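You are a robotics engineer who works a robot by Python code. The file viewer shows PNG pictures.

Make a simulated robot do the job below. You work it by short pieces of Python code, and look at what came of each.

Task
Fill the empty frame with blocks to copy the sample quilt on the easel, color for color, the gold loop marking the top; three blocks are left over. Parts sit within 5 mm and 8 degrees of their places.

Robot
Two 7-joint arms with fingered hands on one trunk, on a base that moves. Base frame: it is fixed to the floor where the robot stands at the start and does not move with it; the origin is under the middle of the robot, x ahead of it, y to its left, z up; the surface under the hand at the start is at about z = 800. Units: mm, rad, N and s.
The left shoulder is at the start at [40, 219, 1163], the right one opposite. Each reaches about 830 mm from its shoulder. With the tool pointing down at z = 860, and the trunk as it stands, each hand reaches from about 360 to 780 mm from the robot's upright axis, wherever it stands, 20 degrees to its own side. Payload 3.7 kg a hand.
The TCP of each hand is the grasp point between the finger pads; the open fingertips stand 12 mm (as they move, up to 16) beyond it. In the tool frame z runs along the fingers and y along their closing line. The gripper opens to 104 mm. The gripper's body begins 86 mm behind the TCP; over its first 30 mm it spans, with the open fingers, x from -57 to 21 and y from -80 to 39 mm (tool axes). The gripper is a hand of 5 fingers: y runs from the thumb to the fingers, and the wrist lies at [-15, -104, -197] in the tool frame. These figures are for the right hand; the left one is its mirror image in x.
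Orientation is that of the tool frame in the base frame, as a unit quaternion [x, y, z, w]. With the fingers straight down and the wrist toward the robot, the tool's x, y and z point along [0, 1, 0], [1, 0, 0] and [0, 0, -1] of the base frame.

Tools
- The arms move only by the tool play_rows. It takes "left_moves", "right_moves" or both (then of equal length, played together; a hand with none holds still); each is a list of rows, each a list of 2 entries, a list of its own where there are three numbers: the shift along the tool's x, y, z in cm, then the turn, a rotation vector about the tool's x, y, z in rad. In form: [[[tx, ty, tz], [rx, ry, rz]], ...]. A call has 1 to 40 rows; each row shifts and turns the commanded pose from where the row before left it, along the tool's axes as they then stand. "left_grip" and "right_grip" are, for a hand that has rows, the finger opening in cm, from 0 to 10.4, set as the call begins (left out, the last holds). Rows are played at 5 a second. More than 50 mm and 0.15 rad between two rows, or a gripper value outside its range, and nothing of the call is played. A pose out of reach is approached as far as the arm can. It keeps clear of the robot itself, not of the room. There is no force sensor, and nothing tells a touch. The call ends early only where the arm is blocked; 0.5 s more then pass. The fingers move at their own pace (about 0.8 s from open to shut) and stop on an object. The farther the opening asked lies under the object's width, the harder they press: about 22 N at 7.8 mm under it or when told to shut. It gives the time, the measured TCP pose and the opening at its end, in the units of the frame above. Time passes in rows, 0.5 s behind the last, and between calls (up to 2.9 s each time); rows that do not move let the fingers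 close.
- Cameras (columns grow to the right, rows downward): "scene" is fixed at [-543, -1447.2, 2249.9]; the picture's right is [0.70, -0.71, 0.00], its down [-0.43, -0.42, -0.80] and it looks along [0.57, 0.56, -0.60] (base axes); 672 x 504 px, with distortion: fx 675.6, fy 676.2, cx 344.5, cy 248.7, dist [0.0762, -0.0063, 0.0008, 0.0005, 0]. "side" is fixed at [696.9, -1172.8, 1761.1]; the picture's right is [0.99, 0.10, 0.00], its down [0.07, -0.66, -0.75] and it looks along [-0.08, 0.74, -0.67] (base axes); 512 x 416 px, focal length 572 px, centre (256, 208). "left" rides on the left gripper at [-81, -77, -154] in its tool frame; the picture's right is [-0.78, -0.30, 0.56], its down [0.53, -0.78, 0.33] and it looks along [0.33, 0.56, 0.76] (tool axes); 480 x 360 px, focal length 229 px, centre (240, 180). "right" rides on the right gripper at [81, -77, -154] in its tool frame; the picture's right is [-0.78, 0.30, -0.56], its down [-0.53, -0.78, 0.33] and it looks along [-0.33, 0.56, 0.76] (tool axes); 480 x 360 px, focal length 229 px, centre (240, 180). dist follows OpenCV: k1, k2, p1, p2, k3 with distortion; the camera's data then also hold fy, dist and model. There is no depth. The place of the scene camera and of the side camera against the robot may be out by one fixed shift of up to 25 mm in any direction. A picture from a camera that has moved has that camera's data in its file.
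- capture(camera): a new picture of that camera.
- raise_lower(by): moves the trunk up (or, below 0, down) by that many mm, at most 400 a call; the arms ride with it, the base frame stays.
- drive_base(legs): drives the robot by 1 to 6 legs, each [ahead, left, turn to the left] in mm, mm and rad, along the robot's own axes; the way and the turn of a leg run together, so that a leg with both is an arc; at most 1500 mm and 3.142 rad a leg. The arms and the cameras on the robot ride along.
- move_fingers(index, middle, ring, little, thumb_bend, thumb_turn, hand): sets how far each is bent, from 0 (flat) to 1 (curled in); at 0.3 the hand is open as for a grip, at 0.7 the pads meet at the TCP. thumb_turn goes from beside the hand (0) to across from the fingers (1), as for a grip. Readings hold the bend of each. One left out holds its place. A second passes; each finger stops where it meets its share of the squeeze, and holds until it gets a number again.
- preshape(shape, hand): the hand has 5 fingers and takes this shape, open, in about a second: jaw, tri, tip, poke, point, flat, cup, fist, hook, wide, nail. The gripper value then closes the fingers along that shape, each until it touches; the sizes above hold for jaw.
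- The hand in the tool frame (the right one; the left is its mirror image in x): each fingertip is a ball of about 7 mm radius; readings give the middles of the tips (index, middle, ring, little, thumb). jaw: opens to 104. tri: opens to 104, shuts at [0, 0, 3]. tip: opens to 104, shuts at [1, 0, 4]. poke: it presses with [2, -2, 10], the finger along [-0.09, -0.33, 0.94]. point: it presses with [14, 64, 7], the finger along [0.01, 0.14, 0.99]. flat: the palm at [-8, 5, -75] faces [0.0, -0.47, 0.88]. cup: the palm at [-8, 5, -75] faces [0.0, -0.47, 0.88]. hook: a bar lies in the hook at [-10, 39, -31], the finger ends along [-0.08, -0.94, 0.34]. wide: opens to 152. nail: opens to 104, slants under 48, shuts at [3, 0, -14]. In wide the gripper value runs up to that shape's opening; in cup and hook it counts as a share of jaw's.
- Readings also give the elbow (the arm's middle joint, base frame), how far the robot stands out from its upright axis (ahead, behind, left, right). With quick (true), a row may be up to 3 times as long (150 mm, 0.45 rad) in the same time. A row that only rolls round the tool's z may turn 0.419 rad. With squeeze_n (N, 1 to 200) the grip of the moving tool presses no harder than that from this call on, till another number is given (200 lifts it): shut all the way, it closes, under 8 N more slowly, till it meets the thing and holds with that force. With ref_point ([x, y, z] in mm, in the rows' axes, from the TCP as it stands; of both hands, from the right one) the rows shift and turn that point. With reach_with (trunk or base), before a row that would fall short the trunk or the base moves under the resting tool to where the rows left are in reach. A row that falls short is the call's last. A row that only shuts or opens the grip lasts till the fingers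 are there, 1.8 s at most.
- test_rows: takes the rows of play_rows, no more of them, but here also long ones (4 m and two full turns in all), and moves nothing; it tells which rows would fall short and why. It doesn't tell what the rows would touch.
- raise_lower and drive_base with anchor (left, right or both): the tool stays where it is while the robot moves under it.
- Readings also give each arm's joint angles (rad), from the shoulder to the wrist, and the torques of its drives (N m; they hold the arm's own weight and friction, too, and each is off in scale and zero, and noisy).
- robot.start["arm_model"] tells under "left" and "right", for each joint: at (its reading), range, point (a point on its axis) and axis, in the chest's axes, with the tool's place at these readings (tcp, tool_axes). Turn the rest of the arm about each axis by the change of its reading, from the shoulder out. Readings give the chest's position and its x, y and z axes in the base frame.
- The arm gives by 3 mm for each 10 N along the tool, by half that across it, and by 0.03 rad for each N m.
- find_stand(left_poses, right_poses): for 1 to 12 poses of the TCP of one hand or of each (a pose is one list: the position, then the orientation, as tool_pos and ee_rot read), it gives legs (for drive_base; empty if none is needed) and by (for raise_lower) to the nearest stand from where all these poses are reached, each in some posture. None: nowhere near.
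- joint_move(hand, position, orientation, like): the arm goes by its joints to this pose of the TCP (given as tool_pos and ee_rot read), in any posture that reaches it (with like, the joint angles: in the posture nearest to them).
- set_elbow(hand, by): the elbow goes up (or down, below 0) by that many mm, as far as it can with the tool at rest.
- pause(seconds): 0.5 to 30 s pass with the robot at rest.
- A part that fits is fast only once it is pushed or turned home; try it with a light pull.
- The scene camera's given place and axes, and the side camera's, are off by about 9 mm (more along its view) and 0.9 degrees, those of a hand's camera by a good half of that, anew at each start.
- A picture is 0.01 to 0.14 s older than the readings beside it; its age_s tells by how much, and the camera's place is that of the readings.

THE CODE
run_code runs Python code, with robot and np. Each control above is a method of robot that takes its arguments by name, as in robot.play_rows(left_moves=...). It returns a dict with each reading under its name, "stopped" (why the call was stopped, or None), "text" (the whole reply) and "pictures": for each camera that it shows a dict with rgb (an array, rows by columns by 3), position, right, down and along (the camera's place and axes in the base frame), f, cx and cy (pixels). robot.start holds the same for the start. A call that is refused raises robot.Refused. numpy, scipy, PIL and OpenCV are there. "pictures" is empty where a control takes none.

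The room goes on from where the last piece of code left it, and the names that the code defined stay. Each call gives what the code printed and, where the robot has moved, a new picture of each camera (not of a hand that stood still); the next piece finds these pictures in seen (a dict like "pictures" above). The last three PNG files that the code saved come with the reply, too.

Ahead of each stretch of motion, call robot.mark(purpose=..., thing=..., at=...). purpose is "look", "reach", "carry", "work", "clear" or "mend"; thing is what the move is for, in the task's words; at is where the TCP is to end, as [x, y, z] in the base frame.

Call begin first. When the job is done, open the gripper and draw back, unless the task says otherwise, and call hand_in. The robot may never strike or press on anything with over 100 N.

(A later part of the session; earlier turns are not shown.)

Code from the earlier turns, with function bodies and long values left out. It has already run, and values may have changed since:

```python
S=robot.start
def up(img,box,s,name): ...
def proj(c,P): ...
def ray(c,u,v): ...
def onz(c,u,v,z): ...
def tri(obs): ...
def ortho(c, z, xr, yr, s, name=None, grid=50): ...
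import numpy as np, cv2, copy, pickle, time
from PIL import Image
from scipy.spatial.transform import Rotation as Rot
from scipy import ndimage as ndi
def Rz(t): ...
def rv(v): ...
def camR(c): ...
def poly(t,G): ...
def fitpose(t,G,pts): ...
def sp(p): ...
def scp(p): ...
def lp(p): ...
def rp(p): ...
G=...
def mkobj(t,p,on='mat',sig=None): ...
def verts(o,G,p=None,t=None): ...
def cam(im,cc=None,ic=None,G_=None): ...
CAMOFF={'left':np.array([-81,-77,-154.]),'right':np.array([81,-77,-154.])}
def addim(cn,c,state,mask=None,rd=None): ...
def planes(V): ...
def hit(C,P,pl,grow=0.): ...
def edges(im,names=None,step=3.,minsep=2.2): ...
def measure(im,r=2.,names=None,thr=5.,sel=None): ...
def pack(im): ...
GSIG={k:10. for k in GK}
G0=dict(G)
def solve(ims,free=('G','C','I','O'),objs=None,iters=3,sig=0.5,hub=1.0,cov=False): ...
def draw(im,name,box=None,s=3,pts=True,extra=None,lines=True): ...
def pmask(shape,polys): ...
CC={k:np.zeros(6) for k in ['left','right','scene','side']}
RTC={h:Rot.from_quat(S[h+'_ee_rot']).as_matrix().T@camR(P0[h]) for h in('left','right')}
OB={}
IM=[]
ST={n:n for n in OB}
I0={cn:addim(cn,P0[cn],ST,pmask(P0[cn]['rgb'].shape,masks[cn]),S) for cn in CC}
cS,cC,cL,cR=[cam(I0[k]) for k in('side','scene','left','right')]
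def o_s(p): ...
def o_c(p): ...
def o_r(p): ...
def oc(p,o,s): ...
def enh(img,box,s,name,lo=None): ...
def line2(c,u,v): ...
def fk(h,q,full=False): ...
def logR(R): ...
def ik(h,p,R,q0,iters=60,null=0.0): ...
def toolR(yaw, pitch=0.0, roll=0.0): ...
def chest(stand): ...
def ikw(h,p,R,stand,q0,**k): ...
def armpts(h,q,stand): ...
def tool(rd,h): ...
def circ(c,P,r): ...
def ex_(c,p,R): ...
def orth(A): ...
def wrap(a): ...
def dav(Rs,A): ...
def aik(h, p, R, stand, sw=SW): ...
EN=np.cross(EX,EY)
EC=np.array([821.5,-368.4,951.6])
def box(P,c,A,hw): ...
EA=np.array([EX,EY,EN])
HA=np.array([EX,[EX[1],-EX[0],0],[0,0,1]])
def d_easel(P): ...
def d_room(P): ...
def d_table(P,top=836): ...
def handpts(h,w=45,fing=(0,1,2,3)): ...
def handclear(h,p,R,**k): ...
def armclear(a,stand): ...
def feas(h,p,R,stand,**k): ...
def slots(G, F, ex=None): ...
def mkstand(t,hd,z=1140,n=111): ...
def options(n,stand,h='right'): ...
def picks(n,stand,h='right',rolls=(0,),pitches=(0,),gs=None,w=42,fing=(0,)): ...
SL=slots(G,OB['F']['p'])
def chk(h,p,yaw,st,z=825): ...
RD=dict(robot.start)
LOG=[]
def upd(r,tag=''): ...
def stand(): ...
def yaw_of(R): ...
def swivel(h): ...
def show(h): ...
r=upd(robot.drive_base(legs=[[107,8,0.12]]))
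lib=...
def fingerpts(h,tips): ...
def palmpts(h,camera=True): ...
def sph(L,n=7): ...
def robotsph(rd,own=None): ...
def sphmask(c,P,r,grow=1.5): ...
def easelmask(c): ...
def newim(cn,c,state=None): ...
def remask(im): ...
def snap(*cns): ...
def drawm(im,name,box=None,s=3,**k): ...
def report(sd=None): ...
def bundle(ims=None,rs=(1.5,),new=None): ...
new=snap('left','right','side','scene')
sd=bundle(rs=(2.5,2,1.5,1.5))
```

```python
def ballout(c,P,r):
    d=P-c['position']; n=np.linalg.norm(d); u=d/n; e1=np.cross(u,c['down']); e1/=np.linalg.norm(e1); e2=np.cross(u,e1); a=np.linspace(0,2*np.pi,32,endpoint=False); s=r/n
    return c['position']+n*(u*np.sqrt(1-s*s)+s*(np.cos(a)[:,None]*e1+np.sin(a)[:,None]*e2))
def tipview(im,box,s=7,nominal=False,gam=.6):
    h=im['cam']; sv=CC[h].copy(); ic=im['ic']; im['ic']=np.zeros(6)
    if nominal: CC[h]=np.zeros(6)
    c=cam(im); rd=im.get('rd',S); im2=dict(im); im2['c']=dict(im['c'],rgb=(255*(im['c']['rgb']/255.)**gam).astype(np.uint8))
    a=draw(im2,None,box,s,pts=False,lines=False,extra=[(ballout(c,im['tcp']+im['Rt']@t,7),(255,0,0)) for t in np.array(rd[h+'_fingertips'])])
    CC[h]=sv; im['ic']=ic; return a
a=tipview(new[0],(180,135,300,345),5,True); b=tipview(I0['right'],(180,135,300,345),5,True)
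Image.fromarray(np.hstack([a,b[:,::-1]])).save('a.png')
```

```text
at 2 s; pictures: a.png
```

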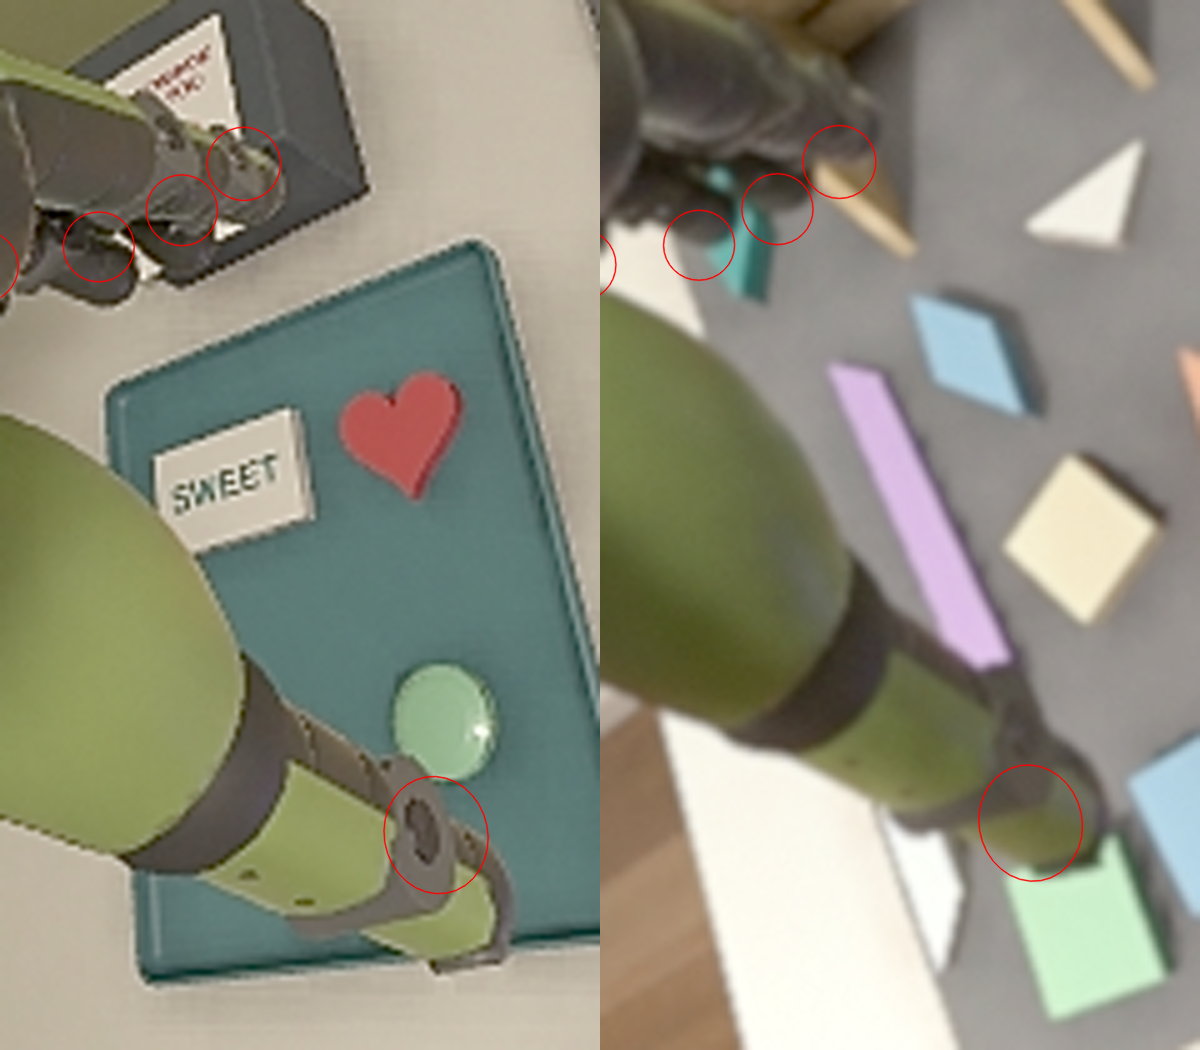

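```python
src=open('lib1.py').read()
src=src.replace("        for (a,k),ii in idx.items():\n            if a=='G': v=","""        if 'C' in free:
            for h,t,uv,sg in TIPOBS:
                f=lambda cc:tipproj(h,t,cc)-uv
                r=f(CC[h]); J=np.array([(f(CC[h]+np.eye(6)[j]*eps[j])-r)/eps[j] for j in range(6)]).T; ii=idx[('C',h)]
                Hs[np.ix_(ii,ii)]+=J.T@J/sg**2; gs[ii]+=J.T@r/sg**2
        for (a,k),ii in idx.items():
            if a=='G': v=""")
src=src.replace("G0=dict(G)\n","").replace("'left':[3,3,3,.008,.008,.008],'right':[3,3,3,.008,.008,.008]","'left':[5,5,5,.008,.008,.008],'right':[5,5,5,.008,.008,.008]").replace("zt=5,","zt=10,")
src+='''
def tipproj(h,t,cc):
    R0=RTC[h]; d=(R0@rv(cc[3:])).T@(t-CAMOFF[h]-R0@cc[:3]); return np.array([239.5,179.5])+228.6*d[:2]/d[2]
'''
open('lib1.py','w').write(src); exec(src)
TIPOBS=[]
tl=np.array([[6,59,3],[-28,60,0],[0,-60,2.]])
for h,pp in (('left',[(250,191),(103,268),(462,912)]),('right',[(841,130),(700,205),(1052,817)])):
    ft=np.array(S[h+'_fingertips'])[[0,2,4]]
    for t,p in zip(ft,pp):
        u=180+p[0]/5-.5 if h=='left' else 300-(p[0]-600)/5-.5
        TIPOBS.append((h,t,np.array([u,135+p[1]/5-.5]),1.3))
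# mount: average over readings, mirrored
Mx=np.diag([-1,1,1.]); Mc=np.diag([-1,1,1.]); acc=[];off=[]
for im in IM:
    if im['cam'] in RTC:
        rd=im.get('rd',S); p,R=tool(rd,im['cam']); A=R.T@im['R0']; o=R.T@(im['c']['position']-p)
        if im['cam']=='left': A=Mx@A@Mc; o=Mx@o
        acc.append(A); off.append(o)
print(np.round(Rot.from_matrix(acc).mean().as_matrix(),4).tolist(),np.array(off))
A=Rot.from_matrix(acc).mean().as_matrix(); RTC={'right':A,'left':Mx@A@Mc}; o=np.mean(off,0); CAMOFF={'right':o,'left':Mx@o}
sd=bundle(rs=(1.5,1.5)); report(sd); print([(im['cam'],np.round(im['rms'],2).tolist(),(im['ic']*[1,1,1,1e3,1e3,1e3]).round(1).tolist()) for im in IM])
print([(tipproj(h,t,CC[h])-uv).round(1).tolist() for h,t,uv,s in TIPOBS]); print({k:sd[('C',k)]*[1,1,1,1e3,1e3,1e3] for k in CC})
for n in('F','Bp2','Bp1','Dp2'): print(n,OB[n]['p'][:2],np.degrees(OB[n]['p'][2]),sd[('O',n)][:2])
```

```text
[[-0.7768, -0.5343, -0.3334], [0.2953, -0.7766, 0.5565], [-0.5563, 0.3338, 0.761]] [[  81.5   -77.74 -154.68]
 [  81.29  -77.35 -153.58]
 [  81.45  -76.05 -154.02]
 [  83.11  -75.82 -154.27]]
{'zt': (804.69, 1.8), 'ad': (45.75, 0.15), 'as': (46.13, 0.15), 'at': (46.1, 0.28), 'L': (201.5, 0.66), 'W': (21.81, 0.09), 'Fo': (228.64, 0.61), 'Fi': (204.32, 0.55), 'Mx': (572.55, 1.55), 'My': (805.7, 2.13), 'hd': (23.25, 0.12), 'hs': (15.04, 0.13), 'ht': (15.39, 0.21), 'hb': (11.2, 0.13), 'hF': (21.28, 0.15), 'hf': (13.46, 0.65)}
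{'left': [-2.9, -4.8, 9.9, 3.2, 2.8, 3.3], 'right': [1.5, 4.9, 6.8, -5.1, -3.0, 1.7], 'scene': [2.7, 6.2, -23.7, 0.1, -9.2, 6.4], 'side': [-4.4, 11.9, -12.3, 0.5, 5.9, -10.8]}
[('left', [0.11, 521.0], [0.2, -0.3, 0.0, -0.9, -1.0, -0.1]), ('right', [0.33, 390.0], [0.3, -0.2, -0.2, -0.4, -1.0, -0.8]), ('scene', [0.16, 441.0], [0.0, 0.0, 0.0, 0.0, 0.0, 0.0]), ('side', [0.17, 884.0], [0.0, 0.0, 0.0, 0.0, 0.0, 0.0]), ('left', [0.14, 394.0], [-0.1, 0.3, 0.0, 0.8, 1.2, -0.1]), ('right', [0.29, 405.0], [-0.5, 0.3, 0.2, 0.3, 1.0, 0.8]), ('side', [0.17, 877.0], [0.0, 0.0, 0.0, 0.0, 0.0, 0.0]), ('scene', [0.16, 386.0], [0.0, 0.0, 0.0, 0.0, 0.0, 0.0])]
[[0.4, -0.2], [-0.5, 1.5], [0.3, 0.0], [-0.7, 0.2], [0.1, 2.4], [1.7, -1.7]]
{'left': array([0.61, 0.62, 1.06, 1.52, 1.38, 1.54]), 'right': array([0.65, 0.6 , 1.05, 1.43, 1.44, 1.52]), 'scene': array([3.7 , 2.27, 5.27, 0.84, 1.5 , 1.11]), 'side': array([2.25, 1.7 , 3.08, 0.54, 1.34, 1.12])}
F [713.    84.08] -1.7807892470275053 [0.88 0.68]
Bp2 [570.47 144.73] 84.20608737080653 [0.66 0.81]
Bp1 [ 583.43 -480.7 ] -6.224935706397621 [1.12 1.29]
Dp2 [ 930.8  -399.74] 76.56265873899437 [1.66 1.17]
at 2 s; pictures: none, as the robot has not moved
```

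```python
lib=r'''
from scipy.spatial.transform import Slerp
def dense(pts,rad):
    pts=[np.array(p,float) for p in pts]; out=[pts[0]]
    for i in range(1,len(pts)-1):
        a,b,c=pts[i-1:i+2]; la=np.linalg.norm(b-a); lc=np.linalg.norm(c-b)
        if min(la,lc)<1e-6: continue
        r=rad[i-1] if hasattr(rad,'__len__') else rad
        A=b+(a-b)/la*min(r,la*(.5 if i>1 else .8)); C=b+(c-b)/lc*min(r,lc*(.5 if i<len(pts)-2 else .8))
        for t in np.linspace(0,1,12): out.append((1-t)**2*A+2*t*(1-t)*b+t*t*C)
    out.append(pts[-1]); out=np.array(out); s=np.r_[0,np.cumsum(np.linalg.norm(np.diff(out,axis=0),axis=1)+1e-9)]
    u=np.linspace(0,s[-1],301); return np.stack([np.interp(u,s,out[:,k]) for k in range(3)],1),u
def ypr(R):
    M=R@np.array([[0,1,0],[1,0,0],[0,0,-1.]]).T; y,r,p=Rot.from_matrix(M).as_euler('ZXY'); return np.array([y,-p,-r])
def path(p0,R0,pts,R1,rad=40,hold=(0,0),vmax=44,wmax=.135,v0=.3,v1=.2,acc=.4,dyaw=None):
    P,u=dense([p0]+list(pts),rad); L=u[-1]; a,b=hold
    if L<=a+b+1: a=b=0
    f=np.clip((u-a)/(L-a-b),0,1); f=.5*f+.5*(3*f*f-2*f**3)
    e0,e1=ypr(R0),ypr(R1); d=wrap(e1-e0)
    if dyaw is not None: d[0]+=2*np.pi*np.round((dyaw-d[0])/(2*np.pi))
    ds=np.maximum(np.diff(u)/vmax,np.diff(f)*np.linalg.norm(d)/wmax); s=np.r_[0,np.cumsum(ds)]; T=s[-1]
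    for n in range(1,200):
        k=np.arange(n); v=np.minimum(1,np.minimum(v0+acc*k,v1+acc*k[::-1]))
        if v.sum()>=T: break
    sk=np.cumsum(v)/v.sum()*T; out=[]
    for x in sk:
        e=e0+d*np.interp(x,s,f); out.append((np.array([np.interp(x,s,P[:,k]) for k in range(3)]),toolR(*e)))
    return out
def rows(p,R,ps):
    o=[]
    for q,Q in ps: o.append([(R.T@(q-p)/10).tolist(),logR(R.T@Q).tolist()]); p,R=q,Q
    return o
def pose(h): return tool(RD,h)
def pathclear(h,ps,**k):
    hc=[handclear(h,q,Q,**k) for q,Q in ps]; return round(min(hc),1),int(np.argmin(hc))
def test(h,ps,start=None):
    rw=rows(*(start or pose(h)),ps); t=robot.test_rows(**{h+'_moves':rw[:40]})['text']; return t
def play(h,ps,grip=None,sq=None,start=None,check=True,tag=''):
    rw=rows(*(start or pose(h)),ps)
    while rw:
        part,rw=rw[:40],rw[40:]
        if check:
            t=robot.test_rows(**{h+'_moves':part})['text']
            if not t.startswith('every row'): raise RuntimeError(t)
        k={h+'_moves':part}
        if grip is not None: k[h+'_grip']=grip/10
        if sq is not None: k['squeeze_n']=sq
        r=upd(robot.play_rows(**k),tag)
        if r['stopped']: print(r['text']); raise RuntimeError('stopped')
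    return r
def mark(pu,th,at): robot.mark(purpose=pu,thing=th,at=[round(float(x),1) for x in at])
'''
open('lib6.py','w').write(lib); exec(lib)
print(ypr(toolR(.3,.1,-.2)))
o=OB['Bp2']['p']; yaw=o[2]-np.pi/2
c0=o[:2]+Rz(o[2])[:2,:2]@[-3,0]
tgt=np.r_[c0,G['zt']+55]
ps=path(*pose('left'),[np.r_[c0,G['zt']+130],tgt],toolR(yaw),rad=80,hold=(0,30))
print(len(ps),test('left',ps),pathclear('left',ps))
mark('reach','purple border block',np.r_[c0,G['zt']+16])
r=upd(robot.preshape(shape='tri',hand='left')); print(r['left_fingertips'],r['left_bend'],r['left_width'])
r=play('left',ps,grip=32); show('left'); print(tgt,np.degrees(yaw)); print(r['left_fingertips'],r['left_bend'])
```

```text
[ 0.3  0.1 -0.2]
9 every row is in reach
left fingertips at the last pose, as now bent (base frame): [[628.0, 130.0, 858.0], [630.0, 147.0, 856.0], [633.0, 163.0, 860.0], [632.0, 179.0, 879.0], [512.0, 147.0, 858.0]] (np.float64(236.1), 1)
[[-8.1, 57.8, 2.7], [8.9, 59.2, 4.2], [25.9, -6.5, -51.8], [36.9, -8.7, -56.3], [-0.1, -59.4, 1.5]] [0.31, 0.3, 0.93, 0.93, 0.3, 0.97] 102.0
left t 5.7 tcp [568.6 142.1 860.9] yaw -6.0 z-axis [-0.003, 0.003, -1.0] w 32.3 q [ 1.34  0.64 -1.66  1.98  0.68 -1.22  1.31] elbow [353.0, 438.3, 1100.1] sw 88 chest [107.2, 12.6, 1165.2]
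[570.17 141.74 859.69] -5.793912629193465
[[-8.9, 23.3, 3.7], [9.1, 23.4, 5.2], [24.7, -6.7, -54.9], [36.1, -7.5, -61.2], [0.2, -24.1, 3.4]] [0.57, 0.58, 0.95, 0.96, 0.58, 1.0]
at 6 s; pictures: scene, left, side
```

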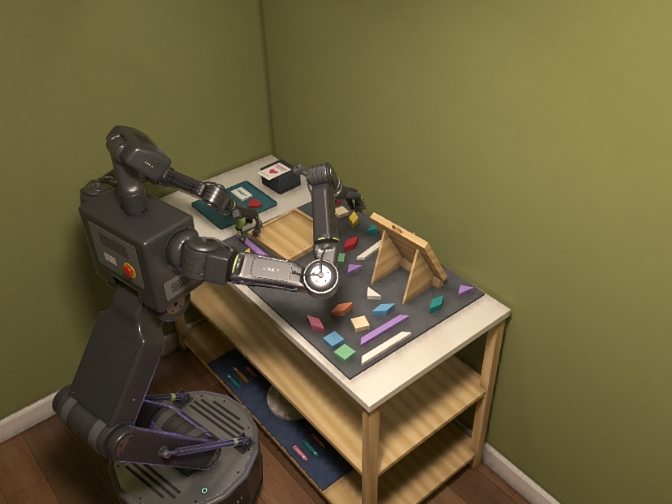

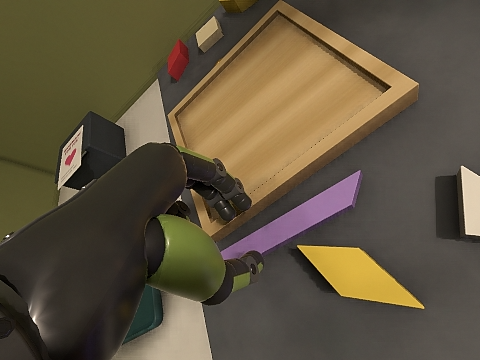

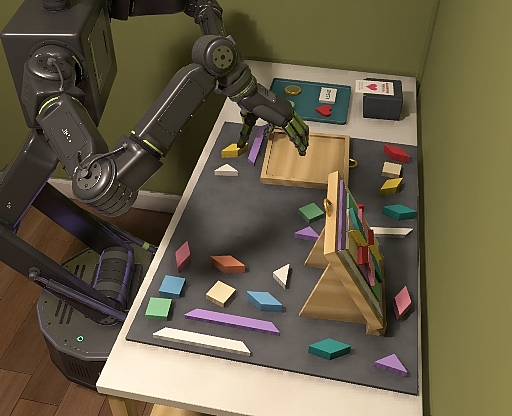

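```python
src=open('lib5.py').read().replace("M=np.array([0,-45,-104.])","M=np.array([3,-28,-100.])").replace("b=3+max(0,T[1]+60)*.16","b=1+max(0,T[1]+60)*.3").replace("(M,A,19,13),(A,B,10,9),(B,T,8.5,7.3)","(M,A,17,13),(A,B,10,9),(B,T,9,8)")
open('lib5.py','w').write(src); exec(src)
new=snap('left')
im=new[0]; p,R=pose('left'); print(R.T@(im['c']['position']-p), logR(R.T@im['Rt']))
sd=bundle(rs=(3,2,1.5,1.5),new=new); report(sd); print([(im['cam'],np.round(im['rms'],2).tolist(),(im['ic']*[1,1,1,1e3,1e3,1e3]).round(1).tolist()) for im in IM])
print([(tipproj(h,t,CC[h])-uv).round(1).tolist() for h,t,uv,s in TIPOBS])
for n in('F','Bp2','Bp1','Dp2'): print(n,OB[n]['p'][:2],np.degrees(OB[n]['p'][2]),sd[('O',n)][:2])
drawm(new[0],'a.png',(140,0,480,330),4,pts=False)
Image.fromarray(tipview(new[0],(160,130,290,320),6)).save('b.png')
up(new[0]['c']['rgb'],(230,0,430,130),7,'c.png')
```

```text
[ -80.29  -76.64 -154.59] [ 0. -0. -0.]
{'zt': (807.54, 1.29), 'ad': (45.52, 0.12), 'as': (45.92, 0.12), 'at': (45.38, 0.19), 'L': (202.33, 0.45), 'W': (21.61, 0.07), 'Fo': (227.64, 0.4), 'Fi': (203.28, 0.37), 'Mx': (570.26, 1.04), 'My': (802.01, 1.42), 'hd': (23.15, 0.11), 'hs': (14.94, 0.12), 'ht': (15.54, 0.18), 'hb': (11.13, 0.12), 'hF': (21.29, 0.12), 'hf': (14.59, 0.19)}
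{'left': [-2.7, -5.2, 8.7, 3.1, 3.6, 3.5], 'right': [1.4, 4.3, 5.8, -5.1, -2.5, 2.3], 'scene': [-0.5, 4.0, -16.8, -0.1, -8.2, 6.4], 'side': [-5.0, 9.1, -8.4, 0.1, 6.1, -10.4]}
[('left', [0.12, 521.0], [0.8, -0.3, 0.1, -0.5, -2.1, 0.2]), ('right', [0.34, 390.0], [0.5, -0.1, -0.2, -0.2, -1.2, -0.7]), ('scene', [0.16, 441.0], [0.0, 0.0, 0.0, 0.0, 0.0, 0.0]), ('side', [0.16, 884.0], [0.0, 0.0, 0.0, 0.0, 0.0, 0.0]), ('left', [0.15, 394.0], [0.1, 0.3, 0.1, 0.5, 0.7, 0.3]), ('right', [0.29, 405.0], [-0.6, 0.2, 0.2, 0.1, 1.2, 0.7]), ('side', [0.16, 877.0], [0.0, 0.0, 0.0, 0.0, 0.0, 0.0]), ('scene', [0.17, 386.0], [0.0, 0.0, 0.0, 0.0, 0.0, 0.0]), ('left', [0.25, 439.0], [-0.8, -0.1, -0.2, -0.0, 1.6, -0.6])]
[[0.0, 0.2], [-0.7, 1.9], [-0.5, -0.5], [-0.8, 0.8], [-0.1, 2.9], [2.0, -1.6]]
F [712.26  83.31] -1.7860045352600853 [0.73 0.6 ]
Bp2 [570.1  141.85] 84.1980422195585 [0.62 0.65]
Bp1 [ 583.09 -479.03] -6.255321952399258 [1.04 0.93]
Dp2 [ 929.03 -398.53] 76.53763772315988 [1.26 1.  ]
at 6 s; pictures: a.png, b.png, c.png
```

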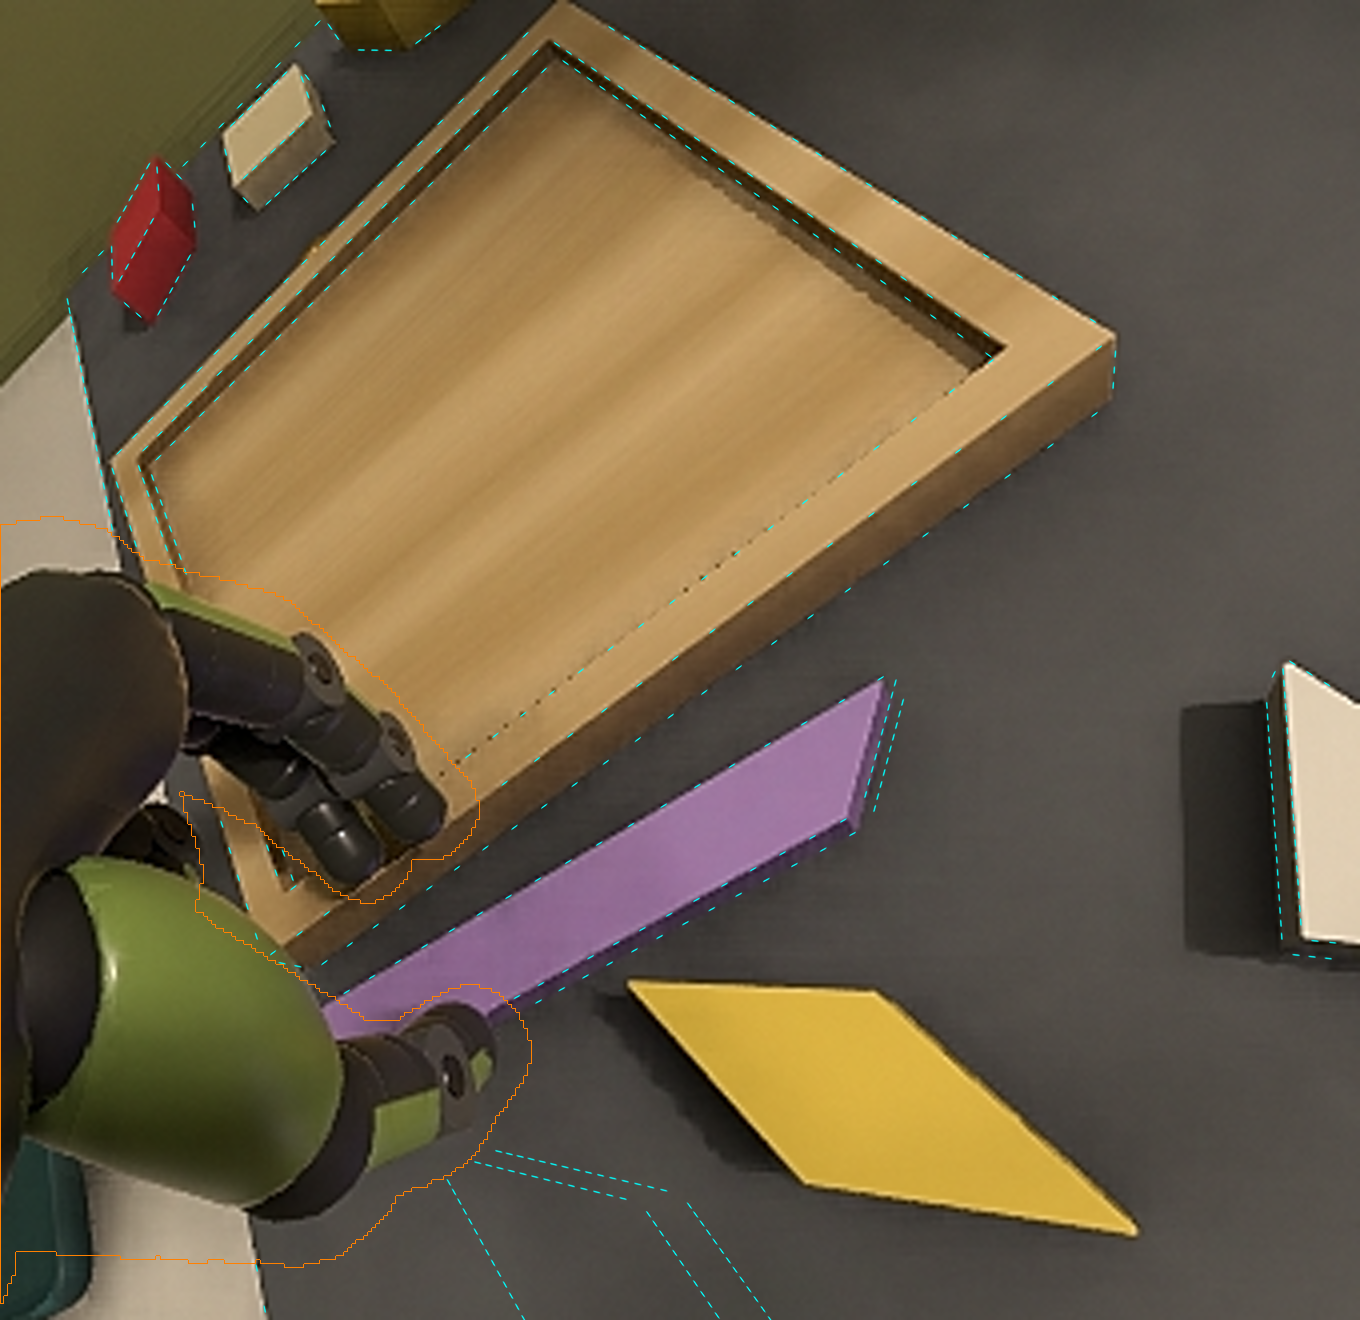

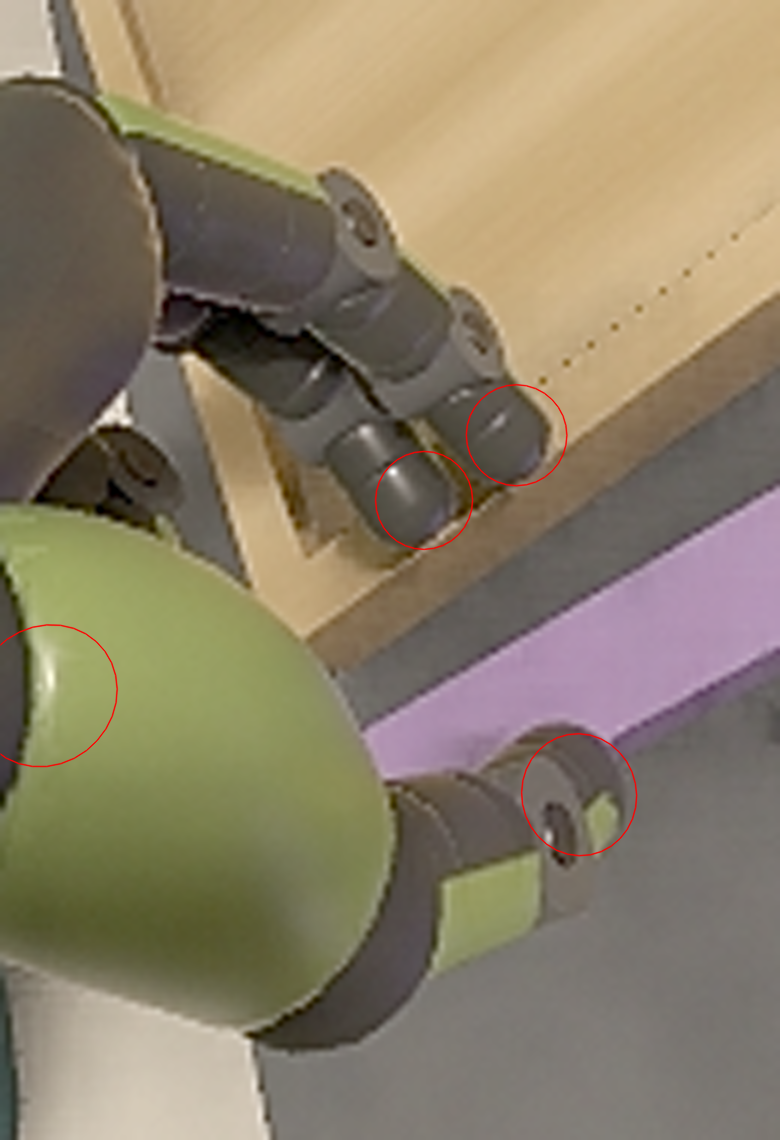

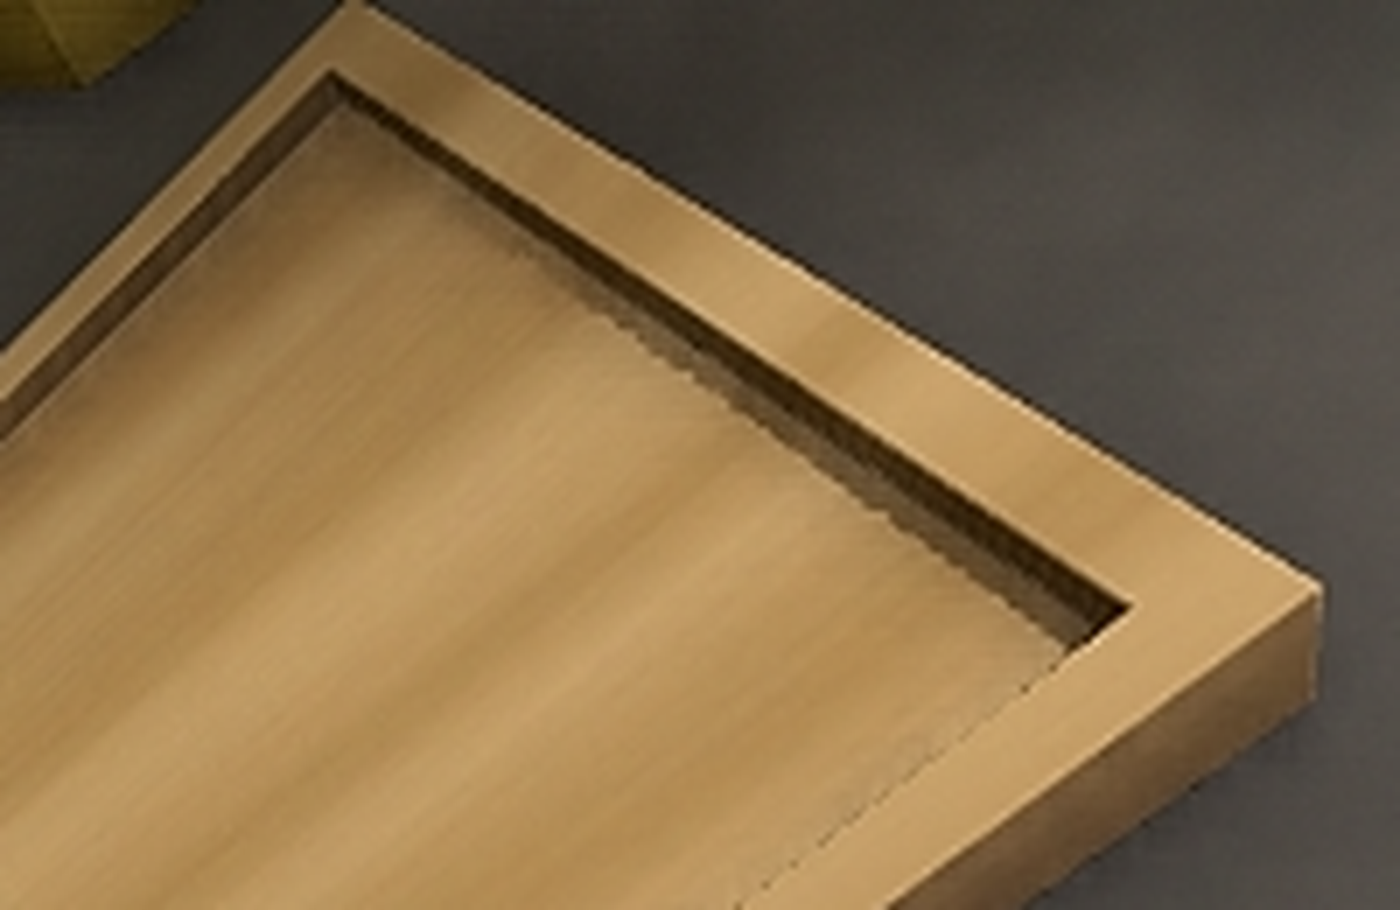

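```python
n2=snap('side','scene')
old={im['cam']:im for im in IM[4:8]}
for im,nm,box in((n2[0],'a.png',(110,100,440,416)),(n2[1],'b.png',(190,160,510,400))):
    x0,y0,x1,y1=box; A=old[im['cam']]['c']['rgb'][y0:y1,x0:x1]; B=im['c']['rgb'][y0:y1,x0:x1]
    D=np.clip(128+2*(B.astype(int)-A),0,255).astype(np.uint8)
    Image.fromarray(cv2.resize(np.hstack([B,D]),None,fx=2.3,fy=2.3,interpolation=cv2.INTER_CUBIC)).save(nm)
c=cam(new[0]); W=[onz(c,*oc(p,(140,0),4),G['zt']+G['hd']) for p in [(627,981),(877,992),(1138,1234),(805,1183)]]
ps,e=fitpose('d',G,W); print(ps[:2],np.degrees(ps[2]),e,'was',OB['Dy1']['p'][:2],np.degrees(OB['Dy1']['p'][2]))
```

```text
[511.45  96.32] -146.47396276680135 0.8001360294521732 was [502.62 153.31] -149.5136315606225
at 6 s; pictures: a.png, b.png
```

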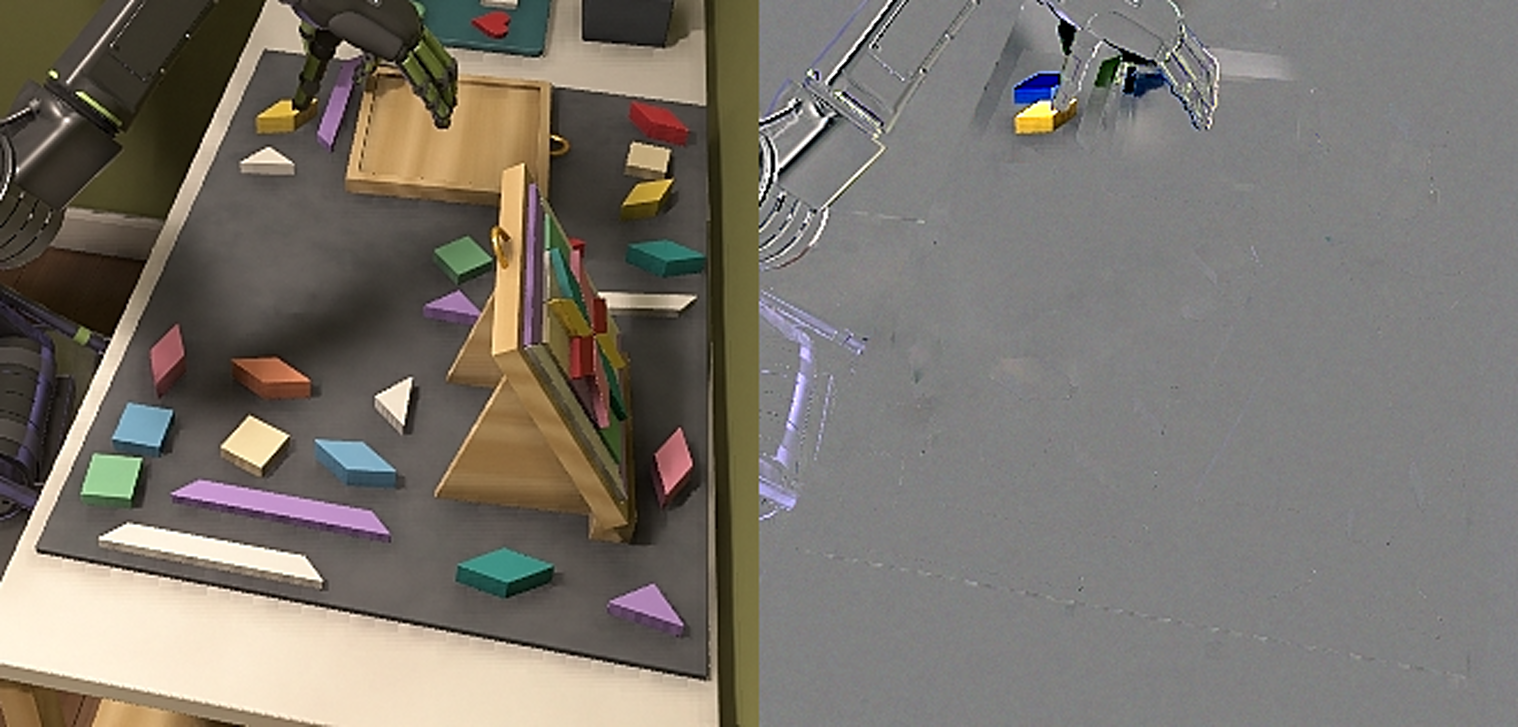

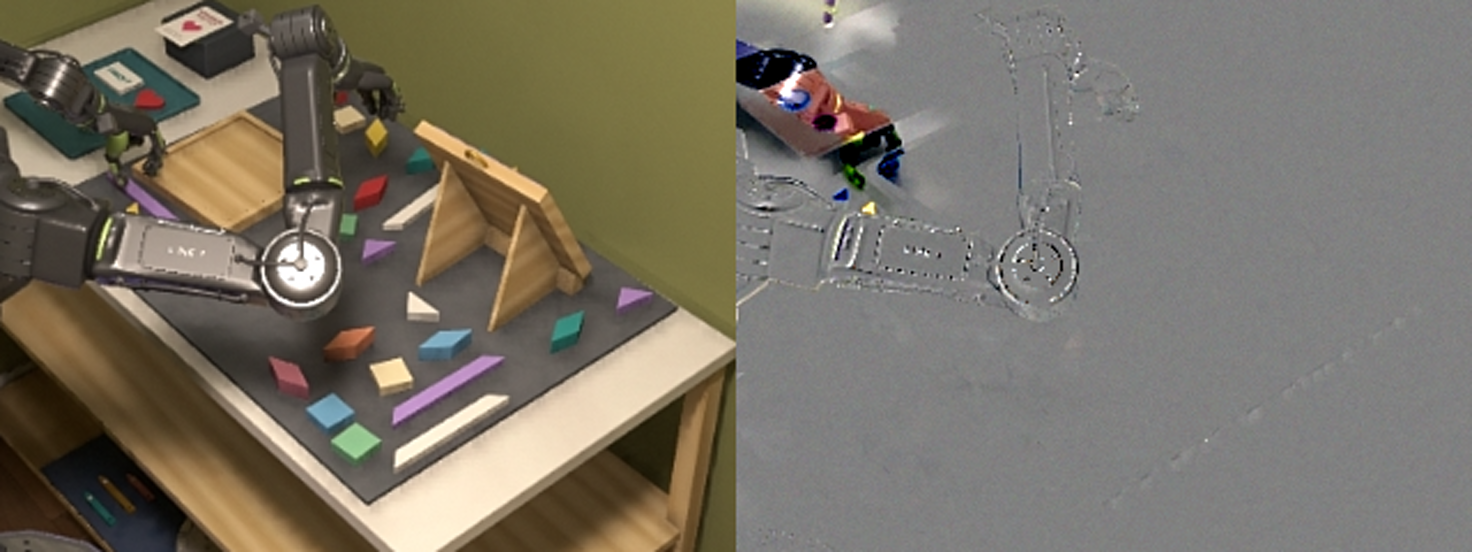

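```python
cnt=[0]
def renew(n,p=None,on=None,sig=None,ims=()):
    o=OB[ST[n]] if n in ST else OB[n]; cnt[0]+=1; k='%s_%d'%(n,cnt[0])
    OB[k]=mkobj(o['t'],o['p'].copy() if p is None else p,on or o['on'],sig); ST[n]=k
    for im in ims: im['state'][n]=k
    return k
renew('Dy1',ps,ims=new+n2)
G['L']=200.5; OB['Bp2']['p'][1]+=1.5
ft=np.array(RD['left_fingertips'])
for t,p in zip(ft[[0,1,4]],[(501,437),(409,501),(570,782)]): TIPOBS.append(('left',t,np.array(oc(p,(160,130),6)),1.0))
for i in(2,5): TIPOBS[i]=TIPOBS[i][:3]+(2.5,)
def avgpose(im):
    # mean of the camera's own data and the tool reading
    if im['cam'] not in RTC or im.get('avg'): return
    h=im['cam']; p,R=tool(im.get('rd',S),h); c=dict(im['c']); im['c_raw']=im['c']
    Rm=Rot.from_matrix([im['R0'],R@RTC[h]]).mean().as_matrix(); Rt=Rm@RTC[h].T
    pos=(c['position']+p+Rt@CAMOFF[h])/2
    c.update(position=pos,right=Rm[:,0],down=Rm[:,1],along=Rm[:,2]); im.update(c=c,R0=Rm,Rt=Rt,tcp=pos-Rt@CAMOFF[h],avg=True)
ISIG=np.array([.6,.6,.6,.0015,.0015,.0015])
for im in IM[4:]: remask(im)
sd=bundle(rs=(2.5,2,1.5,1.5)); report(sd)
print([(im['cam'],np.round(im['rms'],2).tolist(),(im['ic']*[1,1,1,1e3,1e3,1e3]).round(1).tolist()) for im in IM if im['cam'] in RTC])
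print([(tipproj(h,t,CC[h])-uv).round(1).tolist() for h,t,uv,s in TIPOBS])
for n in('F','Bp2','Dy1'): print(n,OB[ST[n]]['p'][:2],np.degrees(OB[ST[n]]['p'][2]),sd[('O',ST[n])][:2])
drawm(new[0],'a.png',(140,0,480,330),4,pts=False)
```

```text
{'zt': (808.9, 1.59), 'ad': (45.27, 0.13), 'as': (45.75, 0.14), 'at': (45.26, 0.19), 'L': (200.07, 0.51), 'W': (21.61, 0.07), 'Fo': (227.22, 0.53), 'Fi': (202.91, 0.48), 'Mx': (569.12, 1.35), 'My': (800.54, 1.87), 'hd': (23.19, 0.1), 'hs': (14.99, 0.11), 'ht': (15.56, 0.16), 'hb': (11.15, 0.1), 'hF': (21.4, 0.12), 'hf': (14.69, 0.18)}
{'left': [-2.5, -4.5, 7.0, 2.7, 3.5, 4.3], 'right': [0.9, 5.0, 4.2, -5.6, -2.6, 2.5], 'scene': [-2.7, 4.7, -13.2, 0.3, -8.1, 6.6], 'side': [-7.4, 8.3, -5.9, 0.5, 6.4, -10.1]}
[('left', [0.12, 521.0], [0.9, -0.2, -0.1, -0.5, -2.2, 0.1]), ('right', [0.36, 390.0], [0.7, -0.2, -0.3, 0.2, -1.1, -0.6]), ('left', [0.14, 398.0], [0.1, 0.4, 0.1, 0.5, 1.1, 0.2]), ('right', [0.33, 439.0], [-0.8, 0.3, 0.4, -0.2, 1.1, 0.6]), ('left', [0.21, 510.0], [-0.8, -0.1, -0.1, 0.0, 1.3, -0.4])]
[[-0.1, -0.5], [-0.6, 1.1], [-1.1, -3.3], [-0.3, 0.1], [0.1, 2.1], [3.1, -4.1], [0.6, -0.4], [0.8, -0.3], [-0.8, 1.2]]
F [710.17  83.15] -1.810177408346299 [0.94 0.64]
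Bp2 [568.57 143.64] 84.1662276420523 [0.74 0.71]
Dy1 [509.7   96.12] -146.08395389943166 [0.67 0.68]
at 6 s; pictures: a.png
```

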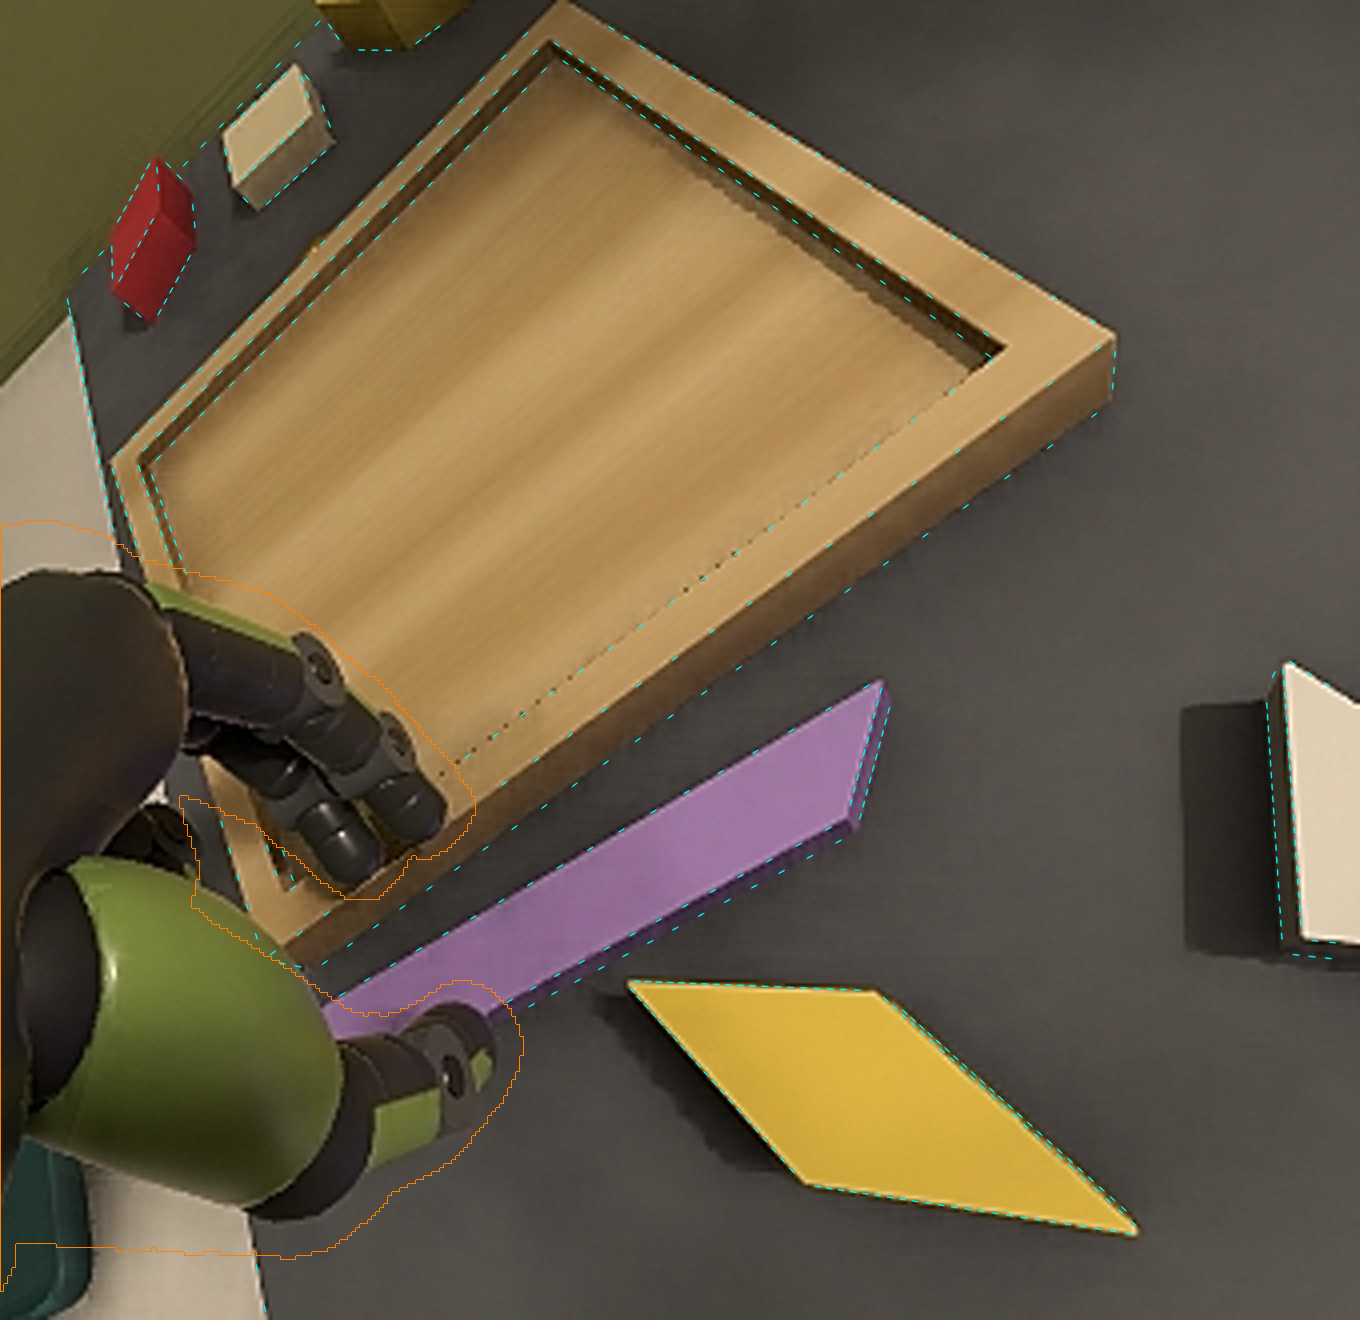

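```python
def toolray(h,uv):
    cc=CC[h]; R0=RTC[h]; o=CAMOFF[h]+R0@cc[:3]; d=(R0@rv(cc[3:]))@np.r_[(np.array(uv)-[239.5,179.5])/228.6,1]; return o,d
for nm,p,x in(('DIP screw',(478,322),-17),('PIP screw',(358,222),-18),('thumb IP screw',(562,838),-8),('tip',(501,437),-9),('thumb tip',(570,782),0)):
    o,d=toolray('left',oc(p,(160,130),6)); print(nm,o+d*(x-o[0])/d[0])
for nm,p,x in(('open DIP',(228,150),-14),('open PIP',(162,113),-16),('open thumb IP',(422,830),-8)):
    o,d=toolray('left',oc(p,(180,135),5)); print(nm,o+d*(x-o[0])/d[0])
```

```text
DIP screw [-17.    32.71  -9.31]
PIP screw [-18.    37.29 -34.76]
thumb IP screw [ -8.   -34.25 -16.81]
tip [-9.   22.32  2.01]
thumb tip [  0.   -23.16   4.9 ]
open DIP [-14.    52.09 -15.98]
open PIP [-16.    47.11 -37.22]
open thumb IP [ -8.   -52.94 -16.58]
at 6 s; pictures: none, as the robot has not moved
```

```python
def est(im): return im['tcp']+im['ic'][:3], rv(im['ic'][3:])@im['Rt']
im=new[0]; p0,R0=est(im); print(p0,np.degrees(ypr(R0)),pose('left')[0])
o=OB['Bp2']['p']; yaw=o[2]-np.pi/2; Rg=toolR(yaw,np.radians(-1.2),np.radians(-3.5)); f=np.array([np.cos(yaw),np.sin(yaw),0]); c0=np.r_[o[:2],G['zt']]
print((np.array(RD['left_fingertips'])@Rg.T)[:,2])
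zt_=4.0
def P_(b,h): return c0-b*f+[0,0,h+zt_]
ps=path(p0,R0,[P_(3.1,27),P_(3.1,15.5)],Rg,rad=10,hold=(0,8),vmax=14,v0=.5,v1=.25)
ps+=[(P_(3.1,15.5),Rg),(P_(7,15.5),Rg),(P_(11.3,15.5),Rg)]
print([q.round(1).tolist() for q,_ in ps])
mark('reach','purple border block',P_(9,8.5))
r=play('left',ps,grip=26,start=(p0,R0)); show('left'); print(ps[-1][0],r['left_fingertips'])
new=snap('left'); k=renew('Bp2',ims=new); OB[k]['p'][:2]-=7.5*f[:2]; OB[k]['p0']=OB[k]['p'].copy()
drawm(new[0],'a.png',(140,0,480,330),4,pts=False)
```

```text
[567.76 141.96 860.85] [-5.95 -0.3  -0.14] [568.6 142.1 860.9]
[-4.72 -5.12 56.43 63.43 -2.88]
[[567.2, 142.4, 856.0], [566.3, 143.2, 847.1], [565.6, 143.8, 837.3], [565.5, 144.0, 830.9], [565.5, 144.0, 828.4], [565.5, 144.0, 828.4], [561.6, 144.3, 828.4], [557.3, 144.8, 828.4]]
left t 7.5 tcp [561.1 144.7 832.3] yaw -5.8 z-axis [0.006, 0.056, -0.998] w 26.8 q [ 1.32  0.61 -1.72  1.97  0.6  -1.24  1.35] elbow [359.2, 431.5, 1090.3] sw 90 chest [106.6, 13.9, 1161.1]
[557.32 144.79 828.4 ] [[-9.4, 19.3, 3.9], [9.1, 23.4, 5.2], [24.7, -6.7, -54.9], [36.4, -7.9, -62.0], [-0.1, -21.3, 3.6]]
at 8 s; pictures: scene, left, side, a.png
```

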